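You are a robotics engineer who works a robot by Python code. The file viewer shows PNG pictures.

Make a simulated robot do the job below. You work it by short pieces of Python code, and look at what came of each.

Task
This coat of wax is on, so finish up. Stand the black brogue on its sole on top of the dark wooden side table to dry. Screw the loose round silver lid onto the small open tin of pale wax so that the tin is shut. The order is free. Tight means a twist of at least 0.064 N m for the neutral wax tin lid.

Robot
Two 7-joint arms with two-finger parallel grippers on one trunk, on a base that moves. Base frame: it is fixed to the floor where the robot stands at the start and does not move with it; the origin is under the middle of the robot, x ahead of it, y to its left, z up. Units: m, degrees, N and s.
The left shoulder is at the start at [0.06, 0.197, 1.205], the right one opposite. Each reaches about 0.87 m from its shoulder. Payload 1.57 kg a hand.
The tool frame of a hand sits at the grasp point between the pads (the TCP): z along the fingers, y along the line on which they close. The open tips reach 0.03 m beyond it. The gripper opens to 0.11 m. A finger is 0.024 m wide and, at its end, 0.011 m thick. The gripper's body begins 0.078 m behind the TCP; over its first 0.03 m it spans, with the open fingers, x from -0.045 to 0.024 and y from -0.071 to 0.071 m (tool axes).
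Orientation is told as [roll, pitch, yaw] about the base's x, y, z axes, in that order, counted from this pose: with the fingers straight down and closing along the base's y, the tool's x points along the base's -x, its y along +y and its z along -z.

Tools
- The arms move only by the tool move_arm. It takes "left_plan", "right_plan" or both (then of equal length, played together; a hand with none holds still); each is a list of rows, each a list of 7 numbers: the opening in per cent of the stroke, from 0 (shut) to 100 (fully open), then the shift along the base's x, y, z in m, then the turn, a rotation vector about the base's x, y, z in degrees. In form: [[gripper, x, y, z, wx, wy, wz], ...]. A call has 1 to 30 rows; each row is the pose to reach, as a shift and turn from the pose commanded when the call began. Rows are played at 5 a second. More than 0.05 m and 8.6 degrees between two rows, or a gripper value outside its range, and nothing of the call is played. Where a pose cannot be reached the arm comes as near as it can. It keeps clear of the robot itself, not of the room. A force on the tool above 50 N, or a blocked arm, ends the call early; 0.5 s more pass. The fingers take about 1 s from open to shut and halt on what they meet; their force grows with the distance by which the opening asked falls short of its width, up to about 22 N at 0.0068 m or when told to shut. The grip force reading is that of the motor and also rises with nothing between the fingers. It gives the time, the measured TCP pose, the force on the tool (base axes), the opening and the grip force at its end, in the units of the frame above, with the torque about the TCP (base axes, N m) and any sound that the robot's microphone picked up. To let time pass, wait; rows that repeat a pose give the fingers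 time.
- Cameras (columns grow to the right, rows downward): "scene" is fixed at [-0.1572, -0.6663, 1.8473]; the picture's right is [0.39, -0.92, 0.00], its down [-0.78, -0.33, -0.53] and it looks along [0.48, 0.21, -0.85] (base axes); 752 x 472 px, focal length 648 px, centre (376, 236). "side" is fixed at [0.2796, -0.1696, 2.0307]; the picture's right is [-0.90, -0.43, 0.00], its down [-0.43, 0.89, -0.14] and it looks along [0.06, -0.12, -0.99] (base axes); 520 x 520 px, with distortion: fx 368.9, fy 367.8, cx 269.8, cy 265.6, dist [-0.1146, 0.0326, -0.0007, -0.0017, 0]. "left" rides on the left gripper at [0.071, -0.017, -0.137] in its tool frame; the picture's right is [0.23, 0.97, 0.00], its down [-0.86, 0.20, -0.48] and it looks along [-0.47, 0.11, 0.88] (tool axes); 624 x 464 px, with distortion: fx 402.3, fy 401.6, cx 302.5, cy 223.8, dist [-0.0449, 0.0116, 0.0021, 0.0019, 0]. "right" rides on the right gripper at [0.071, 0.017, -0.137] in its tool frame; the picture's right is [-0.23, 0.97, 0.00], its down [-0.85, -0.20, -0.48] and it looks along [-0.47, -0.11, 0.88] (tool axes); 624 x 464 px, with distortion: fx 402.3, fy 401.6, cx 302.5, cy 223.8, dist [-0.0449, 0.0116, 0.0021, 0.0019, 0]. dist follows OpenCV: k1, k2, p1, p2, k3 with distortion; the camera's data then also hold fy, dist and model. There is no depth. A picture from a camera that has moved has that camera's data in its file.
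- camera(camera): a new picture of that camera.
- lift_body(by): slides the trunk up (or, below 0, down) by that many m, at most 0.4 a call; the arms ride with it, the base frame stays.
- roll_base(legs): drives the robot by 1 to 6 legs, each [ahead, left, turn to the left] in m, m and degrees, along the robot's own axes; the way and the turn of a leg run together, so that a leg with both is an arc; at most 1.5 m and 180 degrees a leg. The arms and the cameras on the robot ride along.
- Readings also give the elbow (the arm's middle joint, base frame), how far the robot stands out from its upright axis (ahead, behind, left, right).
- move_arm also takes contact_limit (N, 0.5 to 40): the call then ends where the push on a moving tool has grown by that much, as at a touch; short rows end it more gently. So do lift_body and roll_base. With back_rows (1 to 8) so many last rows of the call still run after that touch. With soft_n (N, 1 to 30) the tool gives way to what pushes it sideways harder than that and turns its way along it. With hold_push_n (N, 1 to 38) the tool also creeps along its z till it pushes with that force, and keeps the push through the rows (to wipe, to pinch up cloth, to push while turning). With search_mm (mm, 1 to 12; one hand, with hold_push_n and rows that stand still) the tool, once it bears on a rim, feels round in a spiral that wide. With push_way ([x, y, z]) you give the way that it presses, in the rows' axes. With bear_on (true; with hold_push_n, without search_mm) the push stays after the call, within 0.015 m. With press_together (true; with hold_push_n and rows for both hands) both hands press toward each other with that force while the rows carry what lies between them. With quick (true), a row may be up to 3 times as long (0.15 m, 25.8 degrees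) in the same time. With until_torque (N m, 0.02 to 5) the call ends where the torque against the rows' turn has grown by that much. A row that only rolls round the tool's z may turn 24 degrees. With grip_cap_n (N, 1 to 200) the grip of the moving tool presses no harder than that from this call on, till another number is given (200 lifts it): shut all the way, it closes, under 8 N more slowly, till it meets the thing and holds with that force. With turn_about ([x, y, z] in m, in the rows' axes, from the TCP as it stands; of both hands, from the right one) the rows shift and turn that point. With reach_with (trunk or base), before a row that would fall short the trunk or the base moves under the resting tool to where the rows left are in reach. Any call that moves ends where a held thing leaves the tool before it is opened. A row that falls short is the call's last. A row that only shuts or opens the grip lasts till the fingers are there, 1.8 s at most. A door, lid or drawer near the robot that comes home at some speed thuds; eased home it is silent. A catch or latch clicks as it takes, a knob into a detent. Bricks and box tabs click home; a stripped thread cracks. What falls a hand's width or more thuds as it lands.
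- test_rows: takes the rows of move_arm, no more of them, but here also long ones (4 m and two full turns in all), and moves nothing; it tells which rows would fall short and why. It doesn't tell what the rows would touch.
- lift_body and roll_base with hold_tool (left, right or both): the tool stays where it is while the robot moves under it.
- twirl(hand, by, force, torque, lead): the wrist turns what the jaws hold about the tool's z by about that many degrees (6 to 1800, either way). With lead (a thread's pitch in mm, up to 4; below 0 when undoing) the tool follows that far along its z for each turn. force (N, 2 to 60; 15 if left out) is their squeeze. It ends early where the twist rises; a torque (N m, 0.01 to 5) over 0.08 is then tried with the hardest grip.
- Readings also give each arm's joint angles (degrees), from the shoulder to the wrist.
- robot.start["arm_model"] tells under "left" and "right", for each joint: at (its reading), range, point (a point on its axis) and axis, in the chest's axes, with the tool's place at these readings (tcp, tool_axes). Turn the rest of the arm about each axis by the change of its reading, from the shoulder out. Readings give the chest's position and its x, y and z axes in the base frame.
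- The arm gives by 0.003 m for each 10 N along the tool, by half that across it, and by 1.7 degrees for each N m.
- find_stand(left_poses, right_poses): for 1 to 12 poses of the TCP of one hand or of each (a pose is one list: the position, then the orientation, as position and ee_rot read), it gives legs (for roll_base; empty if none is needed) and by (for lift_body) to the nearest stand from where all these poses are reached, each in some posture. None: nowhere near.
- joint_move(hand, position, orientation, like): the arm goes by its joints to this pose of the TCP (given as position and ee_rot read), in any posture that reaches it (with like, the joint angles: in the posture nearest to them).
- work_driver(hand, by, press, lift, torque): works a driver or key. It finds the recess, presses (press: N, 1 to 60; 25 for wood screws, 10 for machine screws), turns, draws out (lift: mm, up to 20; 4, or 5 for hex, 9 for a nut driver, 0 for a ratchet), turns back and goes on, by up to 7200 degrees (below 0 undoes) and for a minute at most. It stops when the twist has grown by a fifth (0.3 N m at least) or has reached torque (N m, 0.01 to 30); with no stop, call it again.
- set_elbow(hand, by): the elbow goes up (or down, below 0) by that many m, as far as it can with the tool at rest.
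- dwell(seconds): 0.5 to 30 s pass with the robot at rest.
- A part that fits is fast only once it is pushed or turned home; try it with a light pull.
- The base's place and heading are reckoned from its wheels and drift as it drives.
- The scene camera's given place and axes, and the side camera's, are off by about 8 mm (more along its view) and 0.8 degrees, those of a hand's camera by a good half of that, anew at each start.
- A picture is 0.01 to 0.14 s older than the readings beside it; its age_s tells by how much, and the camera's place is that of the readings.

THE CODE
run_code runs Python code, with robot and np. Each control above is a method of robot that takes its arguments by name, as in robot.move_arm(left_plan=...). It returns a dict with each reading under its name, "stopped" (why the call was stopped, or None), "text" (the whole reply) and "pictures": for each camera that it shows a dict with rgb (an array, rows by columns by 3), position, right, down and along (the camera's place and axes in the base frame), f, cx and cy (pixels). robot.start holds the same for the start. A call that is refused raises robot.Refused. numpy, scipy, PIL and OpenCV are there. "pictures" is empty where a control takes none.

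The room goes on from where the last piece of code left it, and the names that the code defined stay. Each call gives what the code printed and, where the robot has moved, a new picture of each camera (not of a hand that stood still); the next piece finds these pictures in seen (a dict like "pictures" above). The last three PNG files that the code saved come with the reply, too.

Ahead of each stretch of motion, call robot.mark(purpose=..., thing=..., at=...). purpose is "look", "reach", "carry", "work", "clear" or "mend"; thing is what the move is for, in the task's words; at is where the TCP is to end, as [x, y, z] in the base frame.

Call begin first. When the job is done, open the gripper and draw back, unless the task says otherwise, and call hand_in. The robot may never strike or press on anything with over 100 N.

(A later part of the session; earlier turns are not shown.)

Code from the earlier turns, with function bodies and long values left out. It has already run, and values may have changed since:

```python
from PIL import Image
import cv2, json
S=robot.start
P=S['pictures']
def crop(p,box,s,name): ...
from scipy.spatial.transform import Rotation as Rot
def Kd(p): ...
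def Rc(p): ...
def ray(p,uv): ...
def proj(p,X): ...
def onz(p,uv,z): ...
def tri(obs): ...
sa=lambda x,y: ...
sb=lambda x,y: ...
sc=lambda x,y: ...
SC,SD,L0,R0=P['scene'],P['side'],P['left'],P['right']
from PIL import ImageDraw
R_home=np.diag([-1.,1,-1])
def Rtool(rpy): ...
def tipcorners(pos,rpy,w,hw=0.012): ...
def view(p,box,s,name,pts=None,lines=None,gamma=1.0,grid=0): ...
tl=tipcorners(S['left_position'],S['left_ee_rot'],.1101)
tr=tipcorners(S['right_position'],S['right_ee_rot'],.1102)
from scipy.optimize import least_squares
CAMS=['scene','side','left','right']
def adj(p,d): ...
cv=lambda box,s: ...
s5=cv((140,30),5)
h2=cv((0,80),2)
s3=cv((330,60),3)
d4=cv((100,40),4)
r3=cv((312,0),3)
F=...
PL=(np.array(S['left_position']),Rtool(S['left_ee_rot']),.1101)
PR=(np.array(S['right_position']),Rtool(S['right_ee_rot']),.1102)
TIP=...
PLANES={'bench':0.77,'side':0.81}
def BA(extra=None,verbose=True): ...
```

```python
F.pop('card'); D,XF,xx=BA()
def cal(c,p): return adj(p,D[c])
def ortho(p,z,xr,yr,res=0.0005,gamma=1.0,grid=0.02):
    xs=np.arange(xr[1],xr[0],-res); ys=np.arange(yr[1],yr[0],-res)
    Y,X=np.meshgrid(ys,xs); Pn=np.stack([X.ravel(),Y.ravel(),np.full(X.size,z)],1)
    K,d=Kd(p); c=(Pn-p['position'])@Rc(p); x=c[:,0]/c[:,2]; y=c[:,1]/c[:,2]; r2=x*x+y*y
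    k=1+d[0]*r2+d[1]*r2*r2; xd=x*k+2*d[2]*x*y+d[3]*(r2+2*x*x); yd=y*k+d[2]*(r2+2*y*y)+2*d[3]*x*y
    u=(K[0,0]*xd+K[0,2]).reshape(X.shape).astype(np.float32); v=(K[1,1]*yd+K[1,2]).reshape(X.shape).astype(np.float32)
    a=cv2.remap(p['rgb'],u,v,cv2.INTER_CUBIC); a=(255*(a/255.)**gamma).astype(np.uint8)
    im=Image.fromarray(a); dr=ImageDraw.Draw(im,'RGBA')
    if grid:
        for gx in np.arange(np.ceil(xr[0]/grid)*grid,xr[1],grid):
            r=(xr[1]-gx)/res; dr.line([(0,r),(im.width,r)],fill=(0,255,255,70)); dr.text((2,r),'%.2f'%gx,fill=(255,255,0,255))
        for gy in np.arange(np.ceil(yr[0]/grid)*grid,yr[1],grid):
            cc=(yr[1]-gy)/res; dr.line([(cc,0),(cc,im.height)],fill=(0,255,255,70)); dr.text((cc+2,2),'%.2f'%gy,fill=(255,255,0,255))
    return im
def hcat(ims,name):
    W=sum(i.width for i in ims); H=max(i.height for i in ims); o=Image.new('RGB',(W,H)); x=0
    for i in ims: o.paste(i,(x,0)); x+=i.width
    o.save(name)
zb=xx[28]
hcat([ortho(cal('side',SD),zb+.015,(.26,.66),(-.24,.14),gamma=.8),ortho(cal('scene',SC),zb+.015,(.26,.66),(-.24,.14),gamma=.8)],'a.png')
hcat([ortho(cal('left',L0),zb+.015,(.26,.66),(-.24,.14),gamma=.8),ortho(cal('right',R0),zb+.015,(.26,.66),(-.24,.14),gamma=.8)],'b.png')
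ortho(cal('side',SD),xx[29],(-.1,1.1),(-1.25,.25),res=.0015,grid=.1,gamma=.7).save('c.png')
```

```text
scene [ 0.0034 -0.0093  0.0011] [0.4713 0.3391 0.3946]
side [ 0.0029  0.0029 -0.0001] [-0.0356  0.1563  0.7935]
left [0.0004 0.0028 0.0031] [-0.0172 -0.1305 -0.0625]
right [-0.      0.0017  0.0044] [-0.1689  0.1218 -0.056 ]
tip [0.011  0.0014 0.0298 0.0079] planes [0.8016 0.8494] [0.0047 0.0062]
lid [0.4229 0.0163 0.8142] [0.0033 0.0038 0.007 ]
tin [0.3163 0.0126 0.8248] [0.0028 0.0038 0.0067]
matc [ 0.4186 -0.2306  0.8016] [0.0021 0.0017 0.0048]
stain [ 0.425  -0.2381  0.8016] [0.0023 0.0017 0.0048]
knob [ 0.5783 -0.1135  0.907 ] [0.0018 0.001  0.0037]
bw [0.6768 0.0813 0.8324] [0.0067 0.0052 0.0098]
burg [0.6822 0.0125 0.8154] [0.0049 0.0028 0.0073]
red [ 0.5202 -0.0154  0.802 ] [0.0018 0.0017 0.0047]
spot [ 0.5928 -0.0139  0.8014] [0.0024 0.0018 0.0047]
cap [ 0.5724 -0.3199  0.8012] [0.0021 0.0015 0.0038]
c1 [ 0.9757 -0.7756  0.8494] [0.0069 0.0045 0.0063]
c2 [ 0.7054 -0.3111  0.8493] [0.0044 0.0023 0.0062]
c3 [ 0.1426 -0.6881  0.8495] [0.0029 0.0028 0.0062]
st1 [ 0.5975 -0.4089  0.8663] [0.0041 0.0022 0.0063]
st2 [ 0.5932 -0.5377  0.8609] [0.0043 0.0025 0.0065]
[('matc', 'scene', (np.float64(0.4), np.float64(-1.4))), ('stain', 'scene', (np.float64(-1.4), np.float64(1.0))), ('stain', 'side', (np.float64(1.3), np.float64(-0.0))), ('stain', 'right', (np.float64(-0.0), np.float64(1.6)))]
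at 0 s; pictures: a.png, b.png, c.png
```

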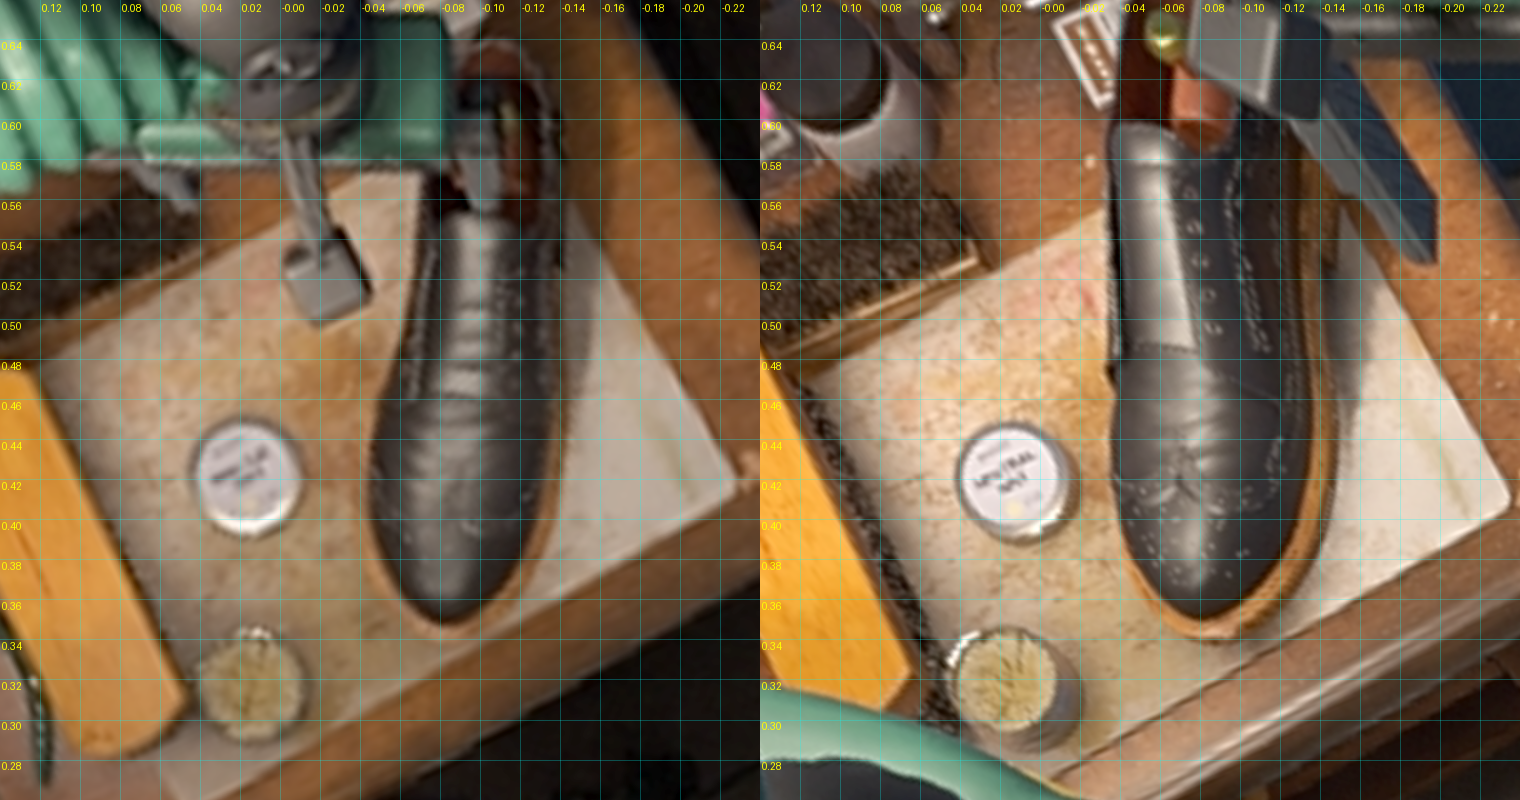

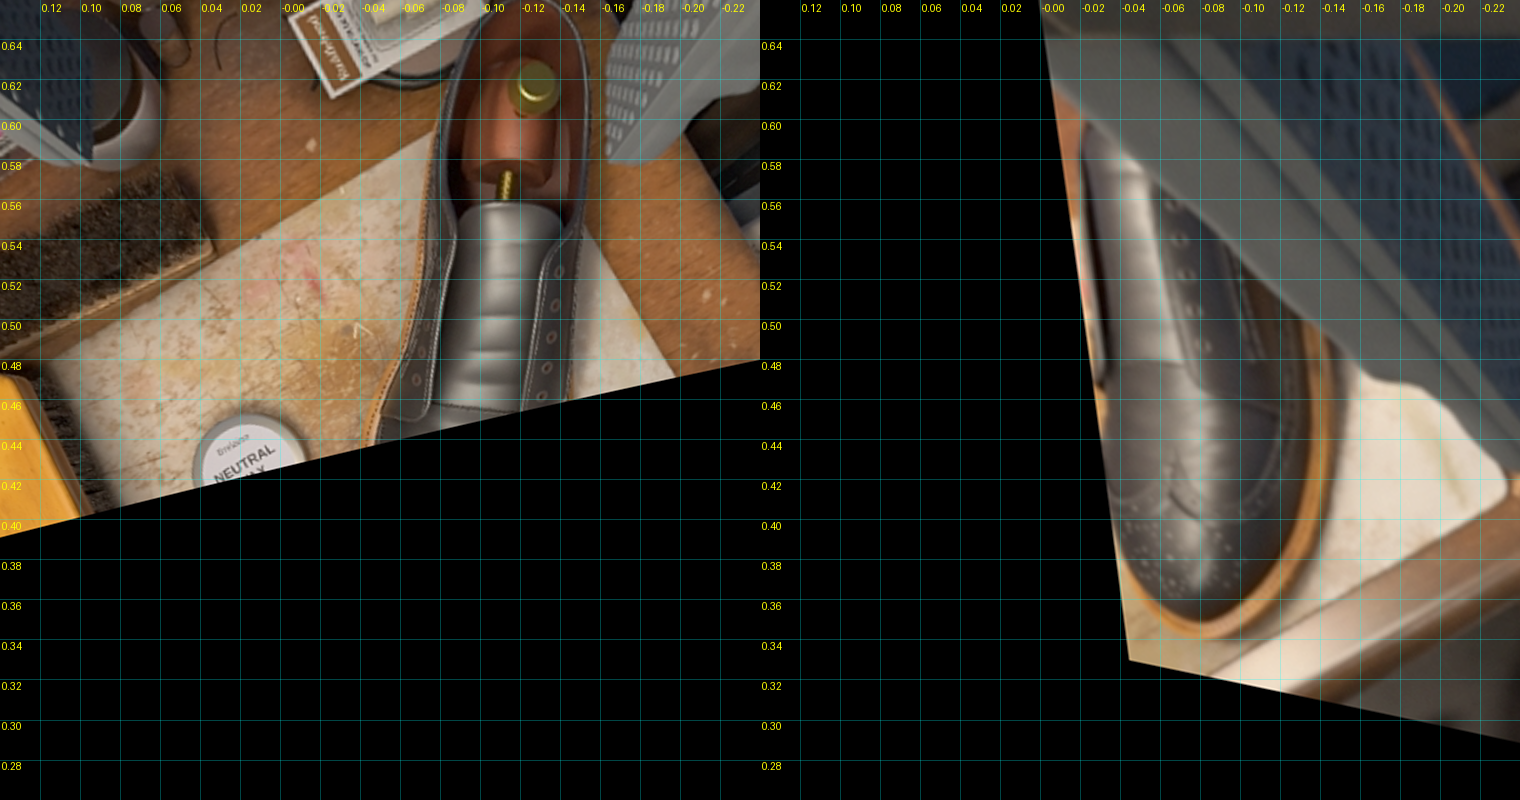

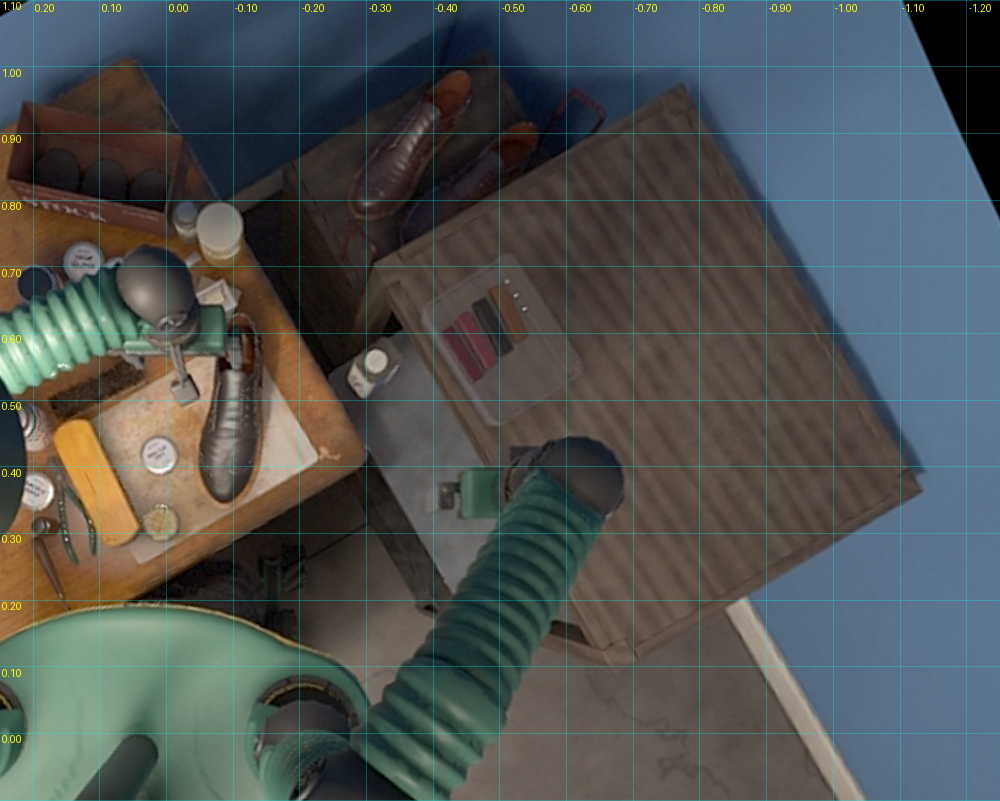

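```python
SDc,SCc=cal('side',SD),cal('scene',SC)
view(SDc,(0,360,300,520),4,'a.png',pts=np.array([S['left_elbow'],[0.06,.197,1.205]]),gamma=.6)
for z in (1.35,1.4,1.45,1.5,1.55,1.6):
    a,b,c,d=[onz(SDc,uv,z) for uv in [(98,455),(213,455),(155,400),(155,455)]]
    print(z,a,b,c,d,np.linalg.norm(a-b))
print('lamp base',onz(SDc,(65,440),.82))
print('tongue',tri([(SCc,s5(497,483)),(cal('left',L0),sc(262,243))]))
print('heel',tri([(SCc,s5(645,372)),(cal('left',L0),sc(215,426))]))
print('brush',tri([(SCc,sa(335,712)),(SDc,sb(722,668))]),tri([(SCc,sa(385,428)),(SDc,sb(422,668)),(cal('left',L0),sc(818,180))]))
print('cement',tri([(SCc,sa(167,295)),(SDc,sb(345,815))]))
import inspect
print([m for m in dir(robot) if not m.startswith('_')])
def rows_to(hand,st,poses):
    p0=np.array(st[hand+'_position']);R0_=Rot.from_euler('xyz',st[hand+'_ee_rot'],degrees=True)
    return [[g,*(np.array(p)-p0),*(Rot.from_euler('z',y,degrees=True)*R0_.inv()).as_rotvec(degrees=True)] for g,p,y in poses]
t=robot.test_rows(right_plan=rows_to('right',S,[(100,(.495,-.103,.98),-5),(100,(.495,-.103,.843),-5),(0,(.495,-.103,1.0),-5),(0,(.42,-.72,1.0),-40),(0,(.42,-.72,.89),-40)]),
  left_plan=rows_to('left',S,[(100,(.40,.16,1.05),45)]*5))
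print(t['text'])
t=robot.test_rows(left_plan=rows_to('left',S,[(100,(.40,.16,1.05),45),(100,(.423,.016,.92),135),(100,(.423,.016,.835),135),(100,(.316,.013,.86),135),(100,(.334,-.014,.845),45),(100,(.334,-.014,.845),-20),(100,(.334,-.014,.845),-50),(100,(.334,-.014,.845),-80)]))
print(t['text']); print(t.keys())
```

```text
1.35 [0.4513 0.1966 1.35  ] [0.262  0.1021 1.35  ] [0.3995 0.0591 1.35  ] [0.3566 0.1485 1.35  ] 0.2116023533571852
1.4 [0.4384 0.1698 1.4   ] [0.263  0.0822 1.4   ] [0.3904 0.0424 1.4   ] [0.3506 0.1252 1.4   ] 0.19605258931298472
1.45 [0.4255 0.143  1.45  ] [0.264  0.0624 1.45  ] [0.3813 0.0257 1.45  ] [0.3447 0.1019 1.45  ] 0.18050282526878425
1.5 [0.4126 0.1162 1.5   ] [0.265  0.0425 1.5   ] [0.3722 0.009  1.5   ] [0.3388 0.0786 1.5   ] 0.16495306122458384
1.55 [0.3997 0.0894 1.55  ] [0.266  0.0226 1.55  ] [ 0.3631 -0.0077  1.55  ] [0.3328 0.0554 1.55  ] 0.1494032971803833
1.6 [0.3868 0.0626 1.6   ] [0.267  0.0028 1.6   ] [ 0.354  -0.0244  1.6   ] [0.3269 0.0321 1.6   ] 0.13385353313618284
lamp base [0.7094 0.4888 0.82  ]
tongue (array([ 0.5303, -0.1016,  0.9122]), [0.0015, 0.0015])
heel (array([ 0.6213, -0.1131,  0.889 ]), [0.0007, 0.0007])
brush (array([0.3053, 0.0377, 0.8556]), [0.0055, 0.0055]) (array([0.4724, 0.1226, 0.8409]), [0.0019, 0.0039, 0.0044])
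cement (array([0.463 , 0.209 , 0.9145]), [0.0038, 0.0038])
['Refused', 'start']
right hand would fall short: row 4, 5 (row 4: the arm is stretched; short by 0.016 m and 1.0 degrees; no clear posture reaches the last pose from here; it does with the base 0.0 m ahead and -0.1 to the left; it does with the tool turned by [-10.0, -11.0, 0.0] degrees about the base axes; with reach_with the robot looks for a place from which the rows are in reach)
every row is in reach
dict_keys(['stopped', 'text', 'every row is in reach', 'pictures'])
at 0 s; pictures: scene, side, a.png
```

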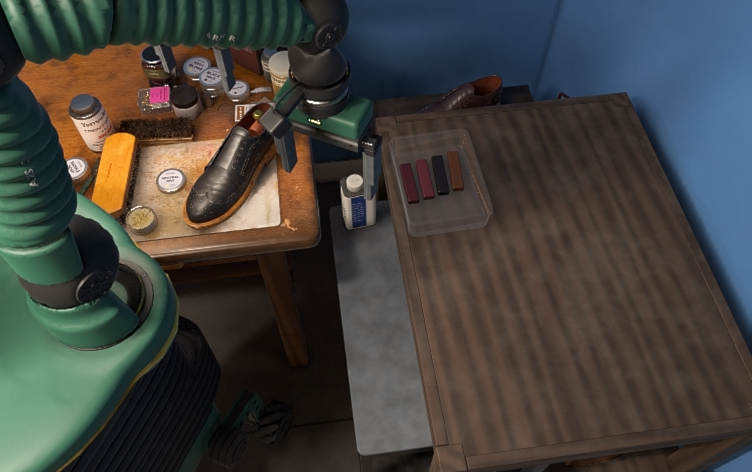

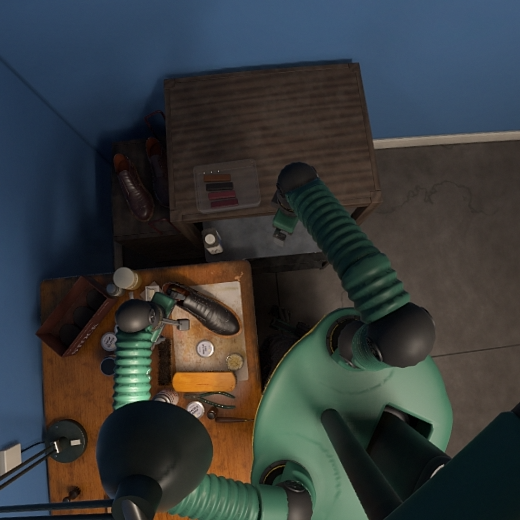

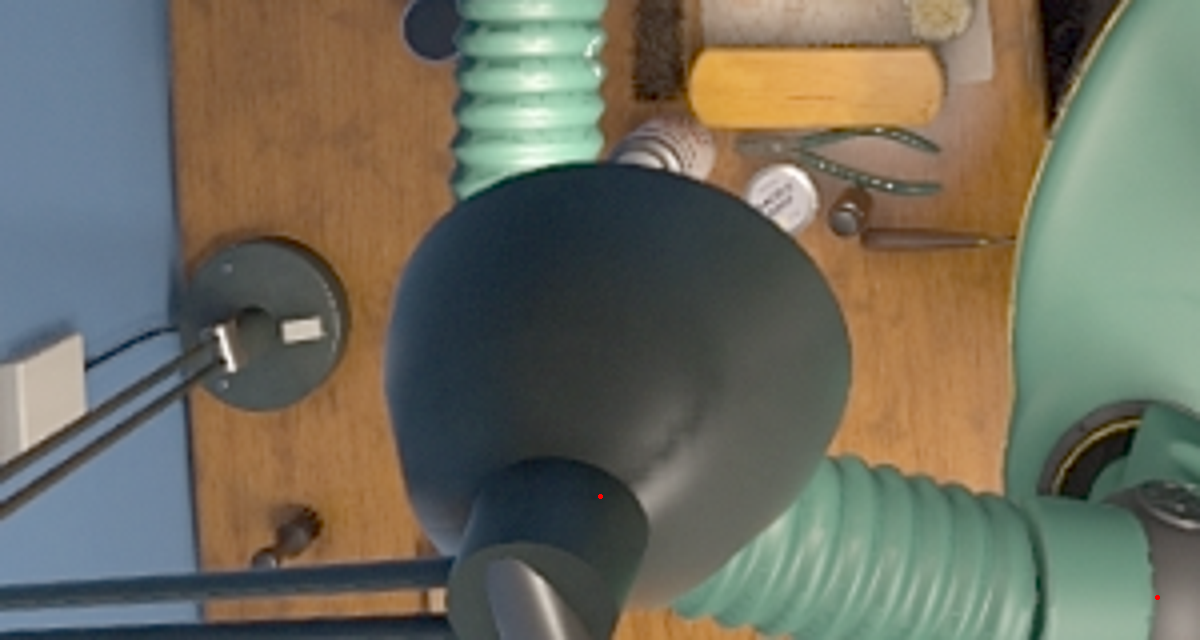

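```python
AM=S['arm_model']
def fk(hand,q,st=S):
    m=AM[hand]; T=np.eye(4); pts=[];axs=[]
    for i in range(7):
        p=np.array(m['point'][i]);a=np.array(m['axis'][i]);a=a/np.linalg.norm(a)
        pts.append(T[:3,:3]@p+T[:3,3]);axs.append(T[:3,:3]@a)
        R=Rot.from_rotvec(a*np.radians(q[i]-m['at'][i])).as_matrix();M=np.eye(4);M[:3,:3]=R;M[:3,3]=p-R@p;T=T@M
    c=np.array(st['chest position']);A=np.array(st['chest axes']).T
    return c+A@(T[:3,:3]@m['tcp']+T[:3,3]),A@T[:3,:3]@np.array(m['tool_axes']).T,np.array(pts)@A.T+c,np.array(axs)@A.T
def ikstep(hand,q,p,R):
    q=np.array(q,float)
    for it in range(30):
        t,Rt,pts,axs=fk(hand,q); e=np.r_[p-t,Rot.from_matrix(R@Rt.T).as_rotvec()]
        if np.linalg.norm(e)<1e-4:break
        J=np.vstack([np.cross(axs,t-pts).T,axs.T]); q+=np.degrees(J.T@np.linalg.solve(J@J.T+1e-4*np.eye(6),e))
    return q
def sim(hand,q,way):
    for (p0,y0),(p1,y1) in zip(way[:-1],way[1:]):
        for s in np.linspace(0,1,16)[1:]:
            q=ikstep(hand,q,np.array(p0)*(1-s)+np.array(p1)*s,Rtool([0,0,y0*(1-s)+y1*s]))
        print(p1,y1,'q',q.round(0),'elbow',fk(hand,q)[2][3].round(3))
    return q
sim('left',S['left_joint angles'],[(S['left_position'],0),((.38,.14,.99),45),((.423,.016,.92),135),((.423,.016,.835),135),((.316,.013,.86),135),((.334,-.014,.845),45),((.334,-.014,.845),-45)])
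sim('right',S['right_joint angles'],[(S['right_position'],0),((.495,-.103,.98),-5),((.495,-.103,.85),-5),((.48,-.15,.98),-5),((.38,-.69,.98),-40),((.38,-.69,.9),-40)])
for tgt,yw in [((.38,-.69),-40),((.36,-.70),-50),((.36,-.70),-60),((.39,-.68),-58)]:
    print(tgt,robot.test_rows(right_plan=rows_to('right',S,[(100,(.495,-.103,.98),-5),(100,(.495,-.103,.843),-5),(0,(.495,-.103,1.0),-5),(0,(*tgt,.99),yw),(0,(*tgt,.88),yw)]))['text'])
```

```text
(0.38, 0.14, 0.99) 45 q [ 50.  48.  73. 130. 118. -53. -71.] elbow [0.238 0.358 1.405]
(0.423, 0.016, 0.92) 135 q [ 10.  52.  46. 111. 123. -43.  25.] elbow [0.32  0.218 1.376]
(0.423, 0.016, 0.835) 135 q [  3.  63.  36. 107. 114. -35.  32.] elbow [0.349 0.194 1.323]
(0.316, 0.013, 0.86) 135 q [ -5.  50.  32. 129. 102. -25.  59.] elbow [0.315 0.155 1.38 ]
(0.334, -0.014, 0.845) 45 q [ -0.  60.  41. 121.  99. -35. -32.] elbow [0.341 0.172 1.337]
(0.334, -0.014, 0.845) -45 q [   4.   63.   46.  121.   95.  -40. -121.] elbow [0.349 0.191 1.322]
(0.495, -0.103, 0.98) -5 q [-15.  37.  -3. 102.   3.  41.  15.] elbow [ 0.268 -0.145  1.432]
(0.495, -0.103, 0.85) -5 q [-14.  55.  -2.  98.   4.  27.  14.] elbow [ 0.327 -0.133  1.353]
(0.48, -0.15, 0.98) -5 q [ -9.  34.  -3. 107.   2.  39.   9.] elbow [ 0.26  -0.168  1.443]
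(0.38, -0.69, 0.98) -40 q [ 52.  63. -12.  52.  12.  66. -22.] elbow [ 0.234 -0.431  1.316]
(0.38, -0.69, 0.9) -40 q [ 52.  71. -11.  50.  13.  59. -22.] elbow [ 0.241 -0.442  1.271]
(0.38, -0.69) right hand would fall short: row 1, 2, 3 (row 1: the arm would meet the other arm; short by 0.051 m and 1.0 degrees; another posture of the arm reaches the last pose; with reach_with the robot looks for a place from which the rows are in reach)
(0.36, -0.7) right hand would fall short: row 1, 2, 3 (row 1: the arm would meet the other arm; short by 0.051 m and 1.0 degrees; another posture of the arm reaches the last pose; with reach_with the robot looks for a place from which the rows are in reach)
(0.36, -0.7) right hand would fall short: row 1, 2, 3 (row 1: the arm would meet the other arm; short by 0.051 m and 1.0 degrees; another posture of the arm reaches the last pose; with reach_with the robot looks for a place from which the rows are in reach)
(0.39, -0.68) right hand would fall short: row 1, 2, 3 (row 1: the arm would meet the other arm; short by 0.051 m and 1.0 degrees; another posture of the arm reaches the last pose; with reach_with the robot looks for a place from which the rows are in reach)
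at 0 s; pictures: scene, side
```

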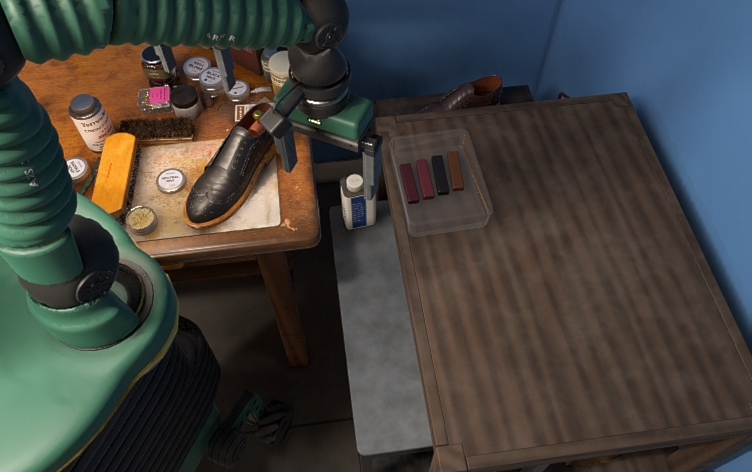

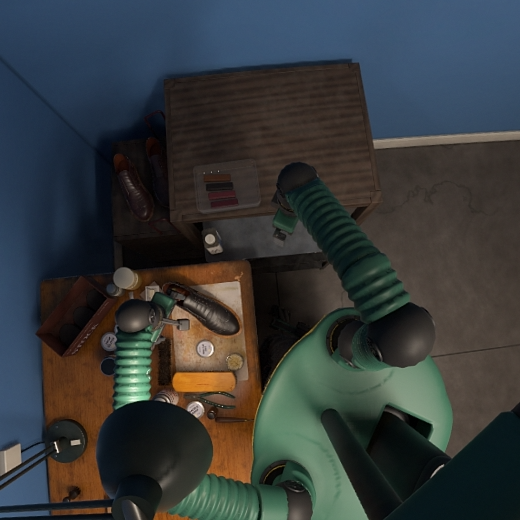

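```python
R0c,L0c=cal('right',R0),cal('left',L0)
X,e=tri([(SCc,s3(2,445)),(SDc,d4(428,885)),(R0c,r3(312,565))]);print('stool',X,e)
zs=X[2]
hcat([ortho(R0c,zs,(.2,.7),(-.6,-.15),res=.001,grid=.05,gamma=.5),ortho(SCc,zs,(.2,.7),(-.6,-.15),res=.001,grid=.05,gamma=.5),ortho(SDc,zs,(.2,.7),(-.6,-.15),res=.001,grid=.05,gamma=.5)],'a.png')
hcat([ortho(R0c,zb,(.2,.7),(-.6,-.15),res=.001,grid=.05,gamma=.5),ortho(SCc,zb,(.2,.7),(-.6,-.15),res=.001,grid=.05,gamma=.5),ortho(SDc,zb,(.2,.7),(-.6,-.15),res=.001,grid=.05,gamma=.5)],'b.png')
view(SDc,(0,0,520,520),2,'c.png',gamma=.5)
```

```text
stool [ 0.578  -0.2553  0.6604] [0.0017, 0.0008, 0.0025]
at 0 s; pictures: a.png, b.png, c.png
```

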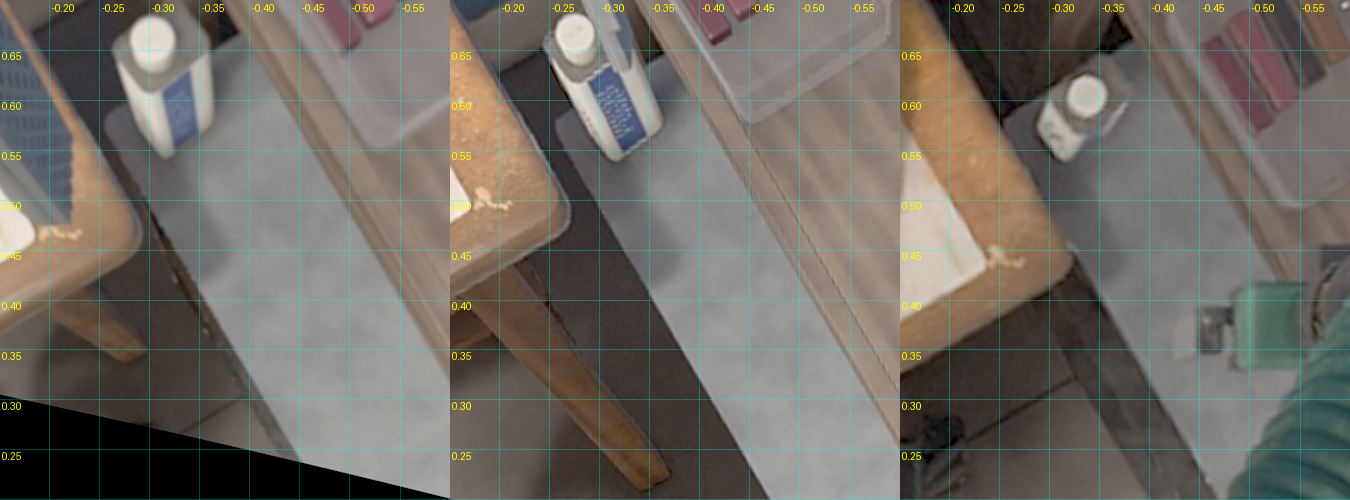

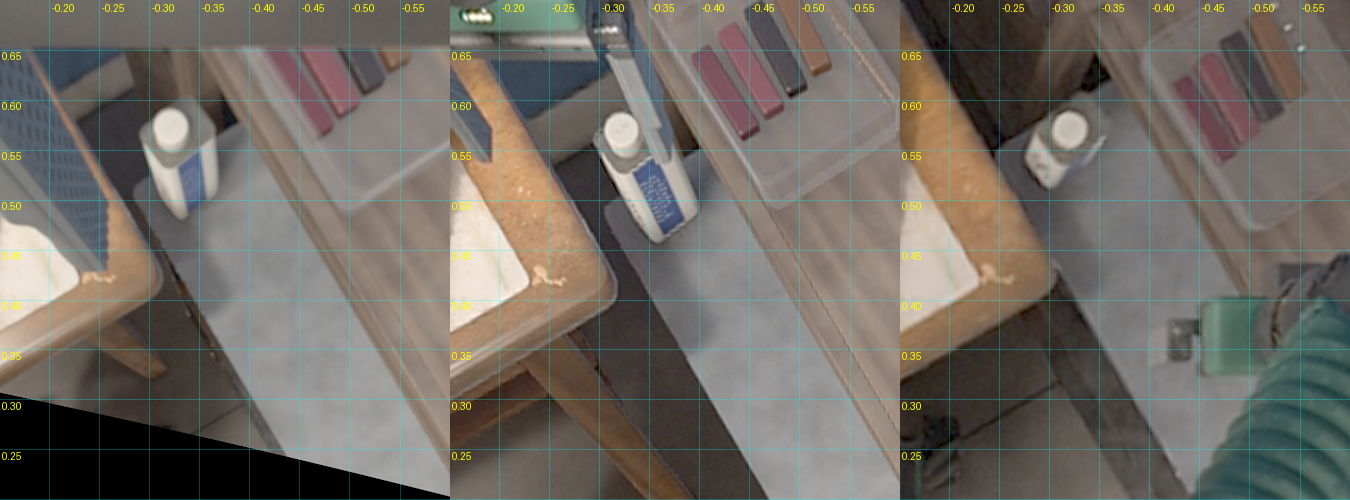

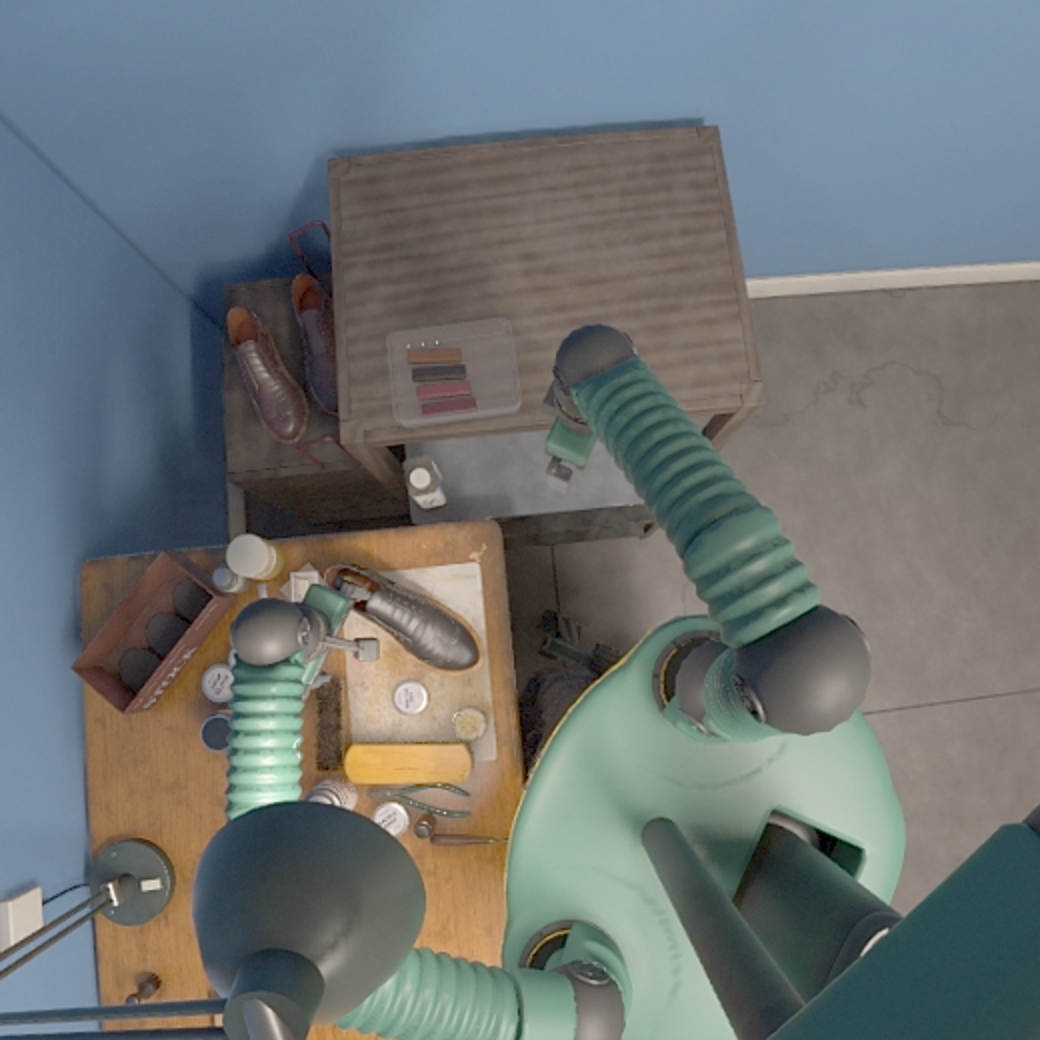

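```python
from scipy.interpolate import PchipInterpolator
ST=S
def pose(hand,st=None):
    st=st or ST
    return np.array(st[hand+'_position'],float),Rot.from_euler('xyz',st[hand+'_ee_rot'],degrees=True)
def smooth(n):
    t=np.arange(1,n+1)/n; return 0.5*(t*t*(3-2*t))+0.5*(0.5-0.5*np.cos(np.pi*t))
def path(hand,pts,dyaw,g0,g1,n,level=True,s=None,ys=None,gs=None):
    """smooth path through pts (absolute), turning by dyaw about z and removing any lean"""
    p0,R0_=pose(hand); W=np.vstack([p0]+[np.array(p,float) for p in pts])
    d=np.r_[0,np.cumsum(np.linalg.norm(np.diff(W,axis=0),axis=1)+1e-9)]; d/=d[-1]
    f=PchipInterpolator(d,W); s=smooth(n) if s is None else s
    ys=s if ys is None else ys; gs=s if gs is None else gs
    yaw0=R0_.as_euler('xyz',degrees=True)[2]
    lean=(Rot.from_euler('z',yaw0,degrees=True)*R0_.inv()).as_rotvec()*(1 if level else 0)
    rows=[]
    for a,b,c in zip(s,ys,gs):
        R=Rot.from_euler('z',dyaw*b,degrees=True)*Rot.from_rotvec(lean*a)
        rows.append([float(g0+(g1-g0)*c),*map(float,f(a)-p0),*map(float,R.as_rotvec(degrees=True))])
    return rows
def chk(rows):
    r=np.vstack([np.zeros(7),rows]); Rr=Rot.from_rotvec(r[:,4:],degrees=True)
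    return len(rows),np.linalg.norm(np.diff(r[:,1:4],axis=0),axis=1).max().round(4),np.degrees((Rr[1:]*Rr[:-1].inv()).magnitude()).max().round(2)
def go(**k):
    global ST
    ST=robot.move_arm(**k); print(ST['text']); return ST
n=16
rr=path('right',[(.46,-.17,1.04),(.495,-.103,.975)],-5,100,100,n)
lr=path('left',[(.41,.15,1.0)],70,100,78,n)
print(chk(rr),chk(lr)); t=robot.test_rows(left_plan=lr,right_plan=rr); print(t['text'])
if t.get('every row is in reach') is not None or 'every row' in t['text']:
    robot.mark(purpose='reach',thing='black brogue',at=[.495,-.103,.85])
    go(left_plan=lr,right_plan=rr)
```

```text
(16, np.float64(0.0373), np.float64(0.48)) (16, np.float64(0.0227), np.float64(6.68))
every row is in reach
time: 4.7
left_position: [0.409, 0.1539, 1.0035]
left_ee_rot: [0.0, -0.4, 70.1]
left_contact_force: [0.5, 0.2, 1.0]
left_wrist_torque: [0.01, 0.01, 0.02]
left_width: 0.0863
left_grasp_force: 0.1
left_joint angles: [49.3, 44.9, 70.4, 124.4, 123.8, -53.6, -54.4]
left_elbow: [0.2336, 0.3483, 1.4174]
right_position: [0.493, -0.1045, 0.9775]
right_ee_rot: [-0.1, 0.0, -4.7]
right_contact_force: [-1.0, -0.2, 0.1]
right_wrist_torque: [0.0, 0.0, -0.03]
right_width: 0.1102
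right_grasp_force: 0.0
right_joint angles: [-13.7, 36.4, -2.1, 103.2, 2.0, 40.3, 15.2]
right_elbow: [0.2673, -0.1484, 1.4335]
left joints allow a turn about the tool's z of: [130.0, -260.0]
right joints allow a turn about the tool's z of: [90.0, -230.0]
trunk travel left (down, up): [-0.7, 0.29]
robot x, y, heading: [0.0024, 0.0016, 0.0]
stands out: [0.543, 0.31, 0.424, 0.291]
chest position: [0.0031, 0.0001, 1.2052]
chest axes: [[1.0, 0.0, -0.0021], [0.0, 1.0, -0.0006], [0.0021, 0.0006, 1.0]]
at 5 s; pictures: scene, right, left, side
```

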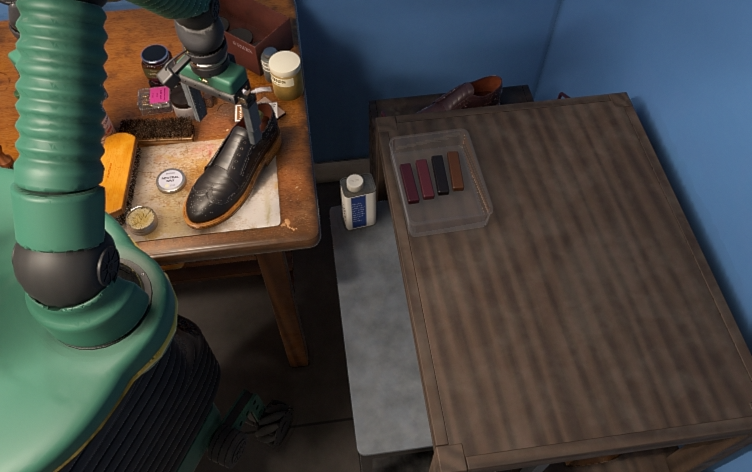

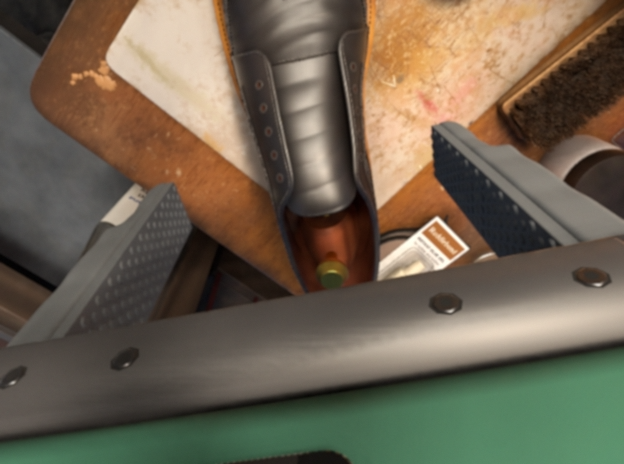

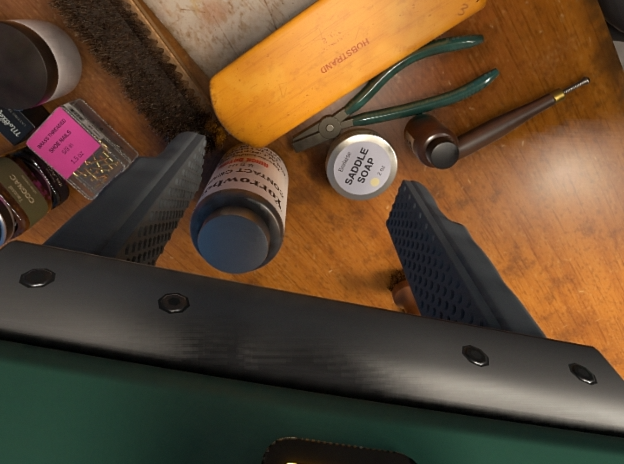

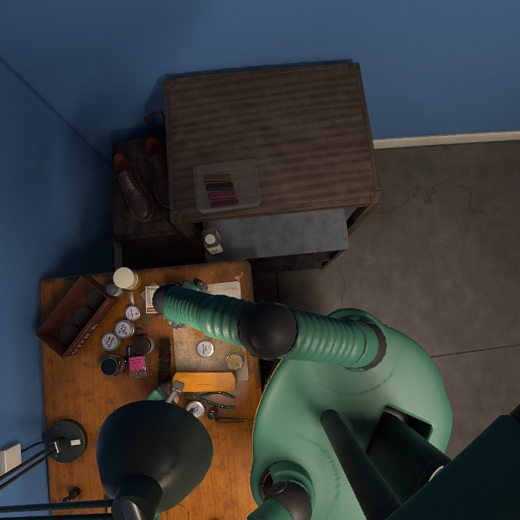

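```python
R1=seen['right'];L1=seen['left'];SC1=seen['scene']
print(R1['position'],R1['along'])
R1c=cal('right',R1)
print(proj(R1c,[XF['matc'],XF['stain'],XF['red'],XF['spot'],XF['knob']]))
g=np.array([.495,-.103,.85])
tc=tipcorners(g,[0,0,-5],.11)
view(R1c,(40,0,560,320),3,'a.png',pts=np.vstack([tc,XF['matc'],XF['stain'],XF['red'],XF['knob']]))
hcat([ortho(R1c,z,(.40,.64),(-.2,0),res=.0004,grid=.02,gamma=.8) for z in (zb+.02,zb+.06,zb+.09)],'b.png')
```

```text
[ 0.4228 -0.0822  1.114 ] [ 0.4564 -0.1452 -0.8778]
[[106.7609  66.5309]
 [102.2383  78.4589]
 [423.8034 107.7209]
 [439.9852 189.8114]
 [329.5492 282.1717]]
at 5 s; pictures: a.png, b.png
```

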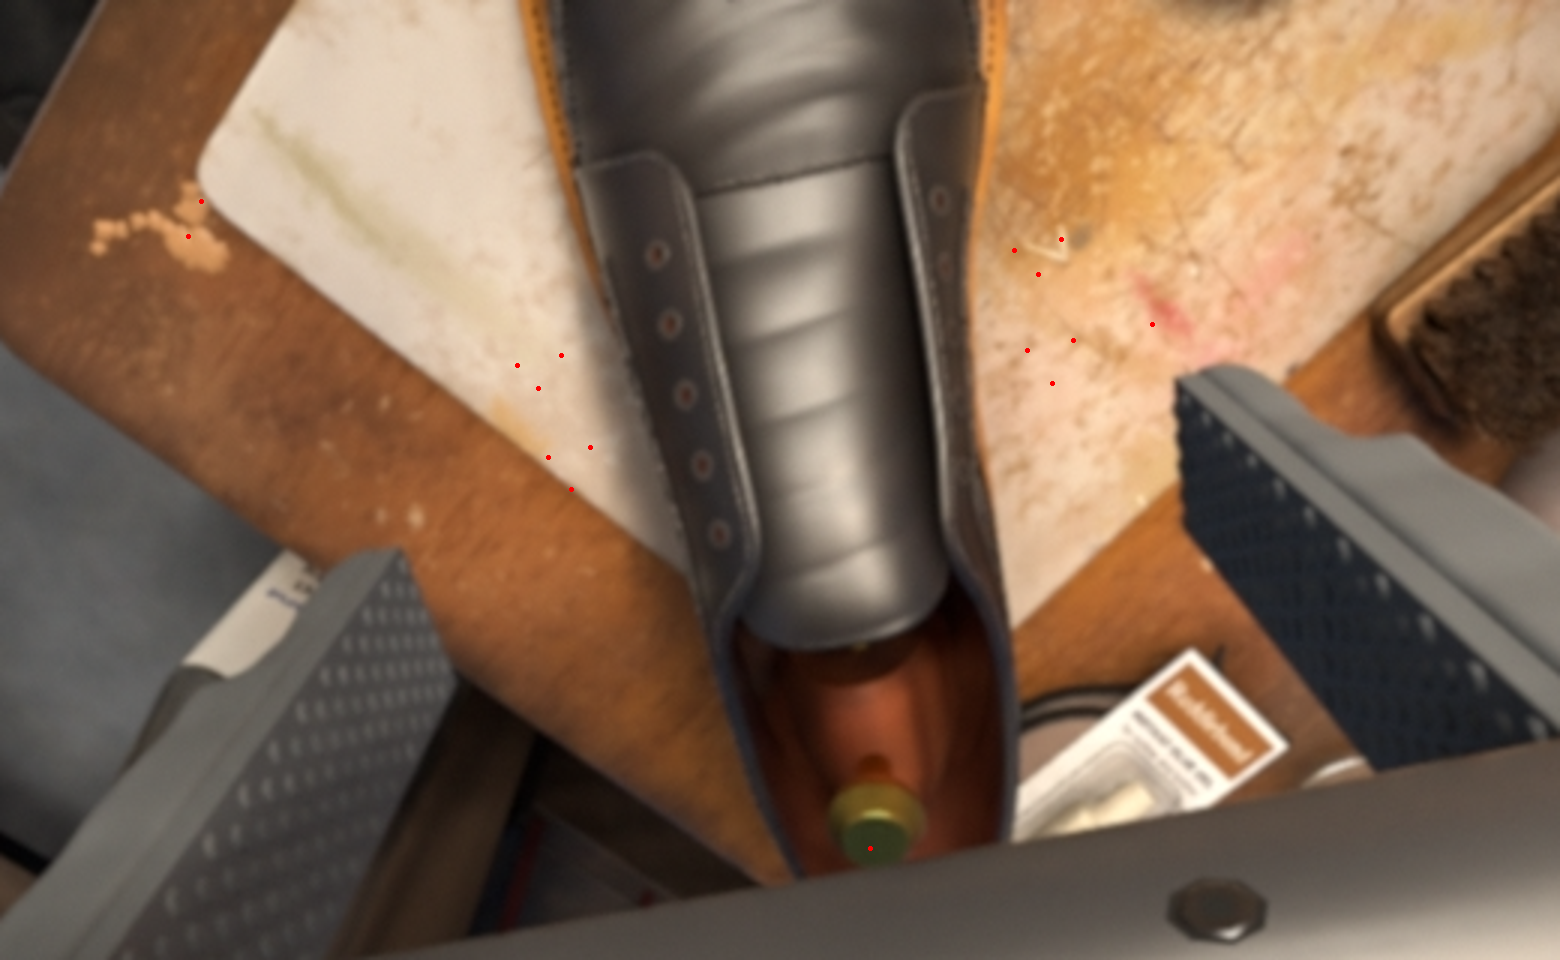

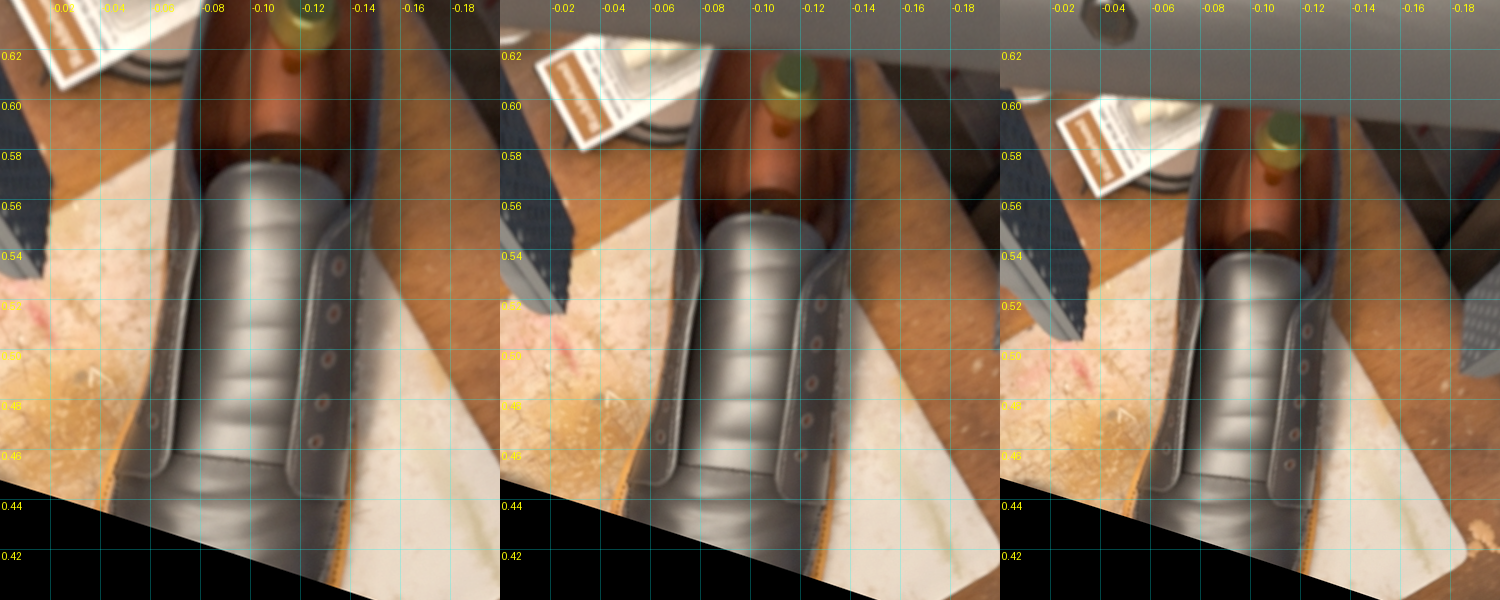

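```python
rr=path('right',[(.495,-.1015,.848)],-1.3,100,100,8)
rr+= [[0]+rr[-1][1:]]*2
print(chk(rr))
robot.mark(purpose='reach',thing='black brogue',at=[.495,-.1015,.848])
go(right_plan=rr)
```

```text
(10, np.float64(0.0243), np.float64(0.24))
time: 7.6
left_position: [0.4091, 0.1538, 1.0033]
left_ee_rot: [0.1, -0.4, 70.1]
left_contact_force: [-0.6, -0.1, 0.3]
left_mean force: [0.17, -0.2, -0.2]
left_wrist_torque: [-0.03, 0.02, -0.02]
left_width: 0.0863
left_grasp_force: 0.0
left_joint angles: [49.3, 44.9, 70.4, 124.4, 123.8, -53.6, -54.4]
left_elbow: [0.2336, 0.3483, 1.4174]
right_position: [0.4963, -0.0992, 0.8484]
right_ee_rot: [-0.2, -0.1, -6.3]
right_contact_force: [0.8, 0.9, 0.2]
right_mean force: [0.17, -0.45, 1.01]
right_wrist_torque: [-0.16, 0.04, 0.05]
right_width: 0.0863
right_grasp_force: 22.1
right_joint angles: [-14.0, 54.9, -1.8, 98.8, 3.1, 26.1, 16.5]
right_elbow: [0.3252, -0.1311, 1.3538]
right joints allow a turn about the tool's z of: [90.0, -240.0]
trunk travel left (down, up): [-0.7, 0.29]
robot x, y, heading: [0.0024, 0.0016, 0.0]
stands out: [0.544, 0.31, 0.424, 0.29]
chest position: [0.0034, 0.0, 1.2053]
chest axes: [[1.0, 0.0, -0.0024], [0.0, 1.0, -0.0006], [0.0024, 0.0006, 1.0]]
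at 8 s; pictures: scene, right, side
```

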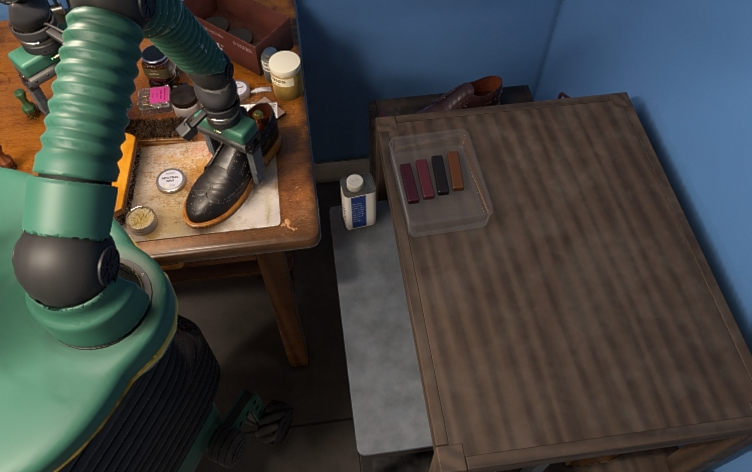

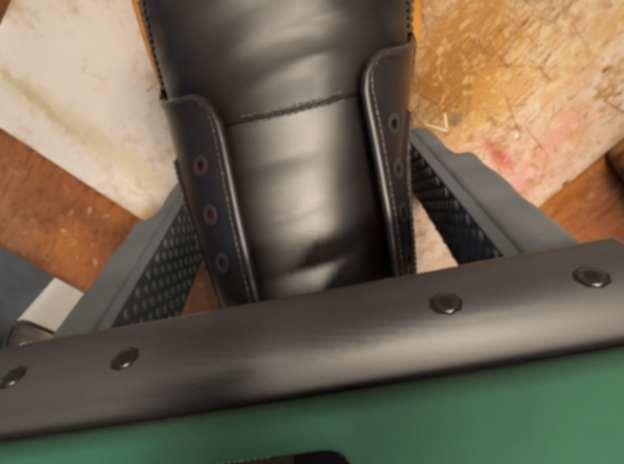

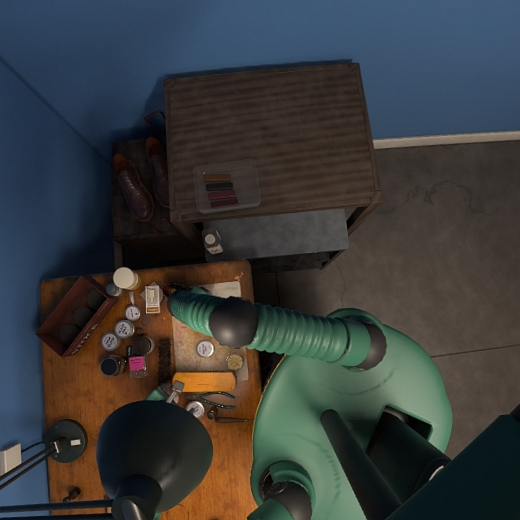

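```python
R2=seen['right']
robot.mark(purpose='carry',thing='black brogue',at=[.38,-.69,.896])
rr=[[0,0,0,float(.07*s),0,0,0] for s in smooth(6)]
go(right_plan=rr)
```

```text
time: 9.1
left_position: [0.4086, 0.151, 1.0031]
left_ee_rot: [0.1, -0.4, 70.2]
left_contact_force: [-1.3, -0.2, -0.3]
left_wrist_torque: [0.04, -0.02, -0.01]
left_width: 0.0863
left_grasp_force: 0.0
left_joint angles: [49.3, 44.8, 70.5, 124.5, 123.8, -53.5, -54.2]
left_elbow: [0.2336, 0.3483, 1.4174]
right_position: [0.4961, -0.1007, 0.9173]
right_ee_rot: [-0.3, -0.2, -6.3]
right_contact_force: [1.2, 0.2, -7.0]
right_wrist_torque: [0.0, -0.09, 0.04]
right_width: 0.0863
right_grasp_force: 21.7
right_joint angles: [-14.5, 44.4, -2.4, 102.3, 2.7, 33.1, 16.8]
right_elbow: [0.294, -0.1388, 1.4019]
right joints allow a turn about the tool's z of: [80.0, -240.0]
trunk travel left (down, up): [-0.7, 0.29]
robot x, y, heading: [0.0024, 0.0016, 0.0]
stands out: [0.545, 0.31, 0.424, 0.291]
chest position: [0.0041, 0.0011, 1.2038]
chest axes: [[1.0, 0.0, -0.0031], [0.0, 1.0, -0.0005], [0.0031, 0.0005, 1.0]]
at 9 s; pictures: scene, right, side
```

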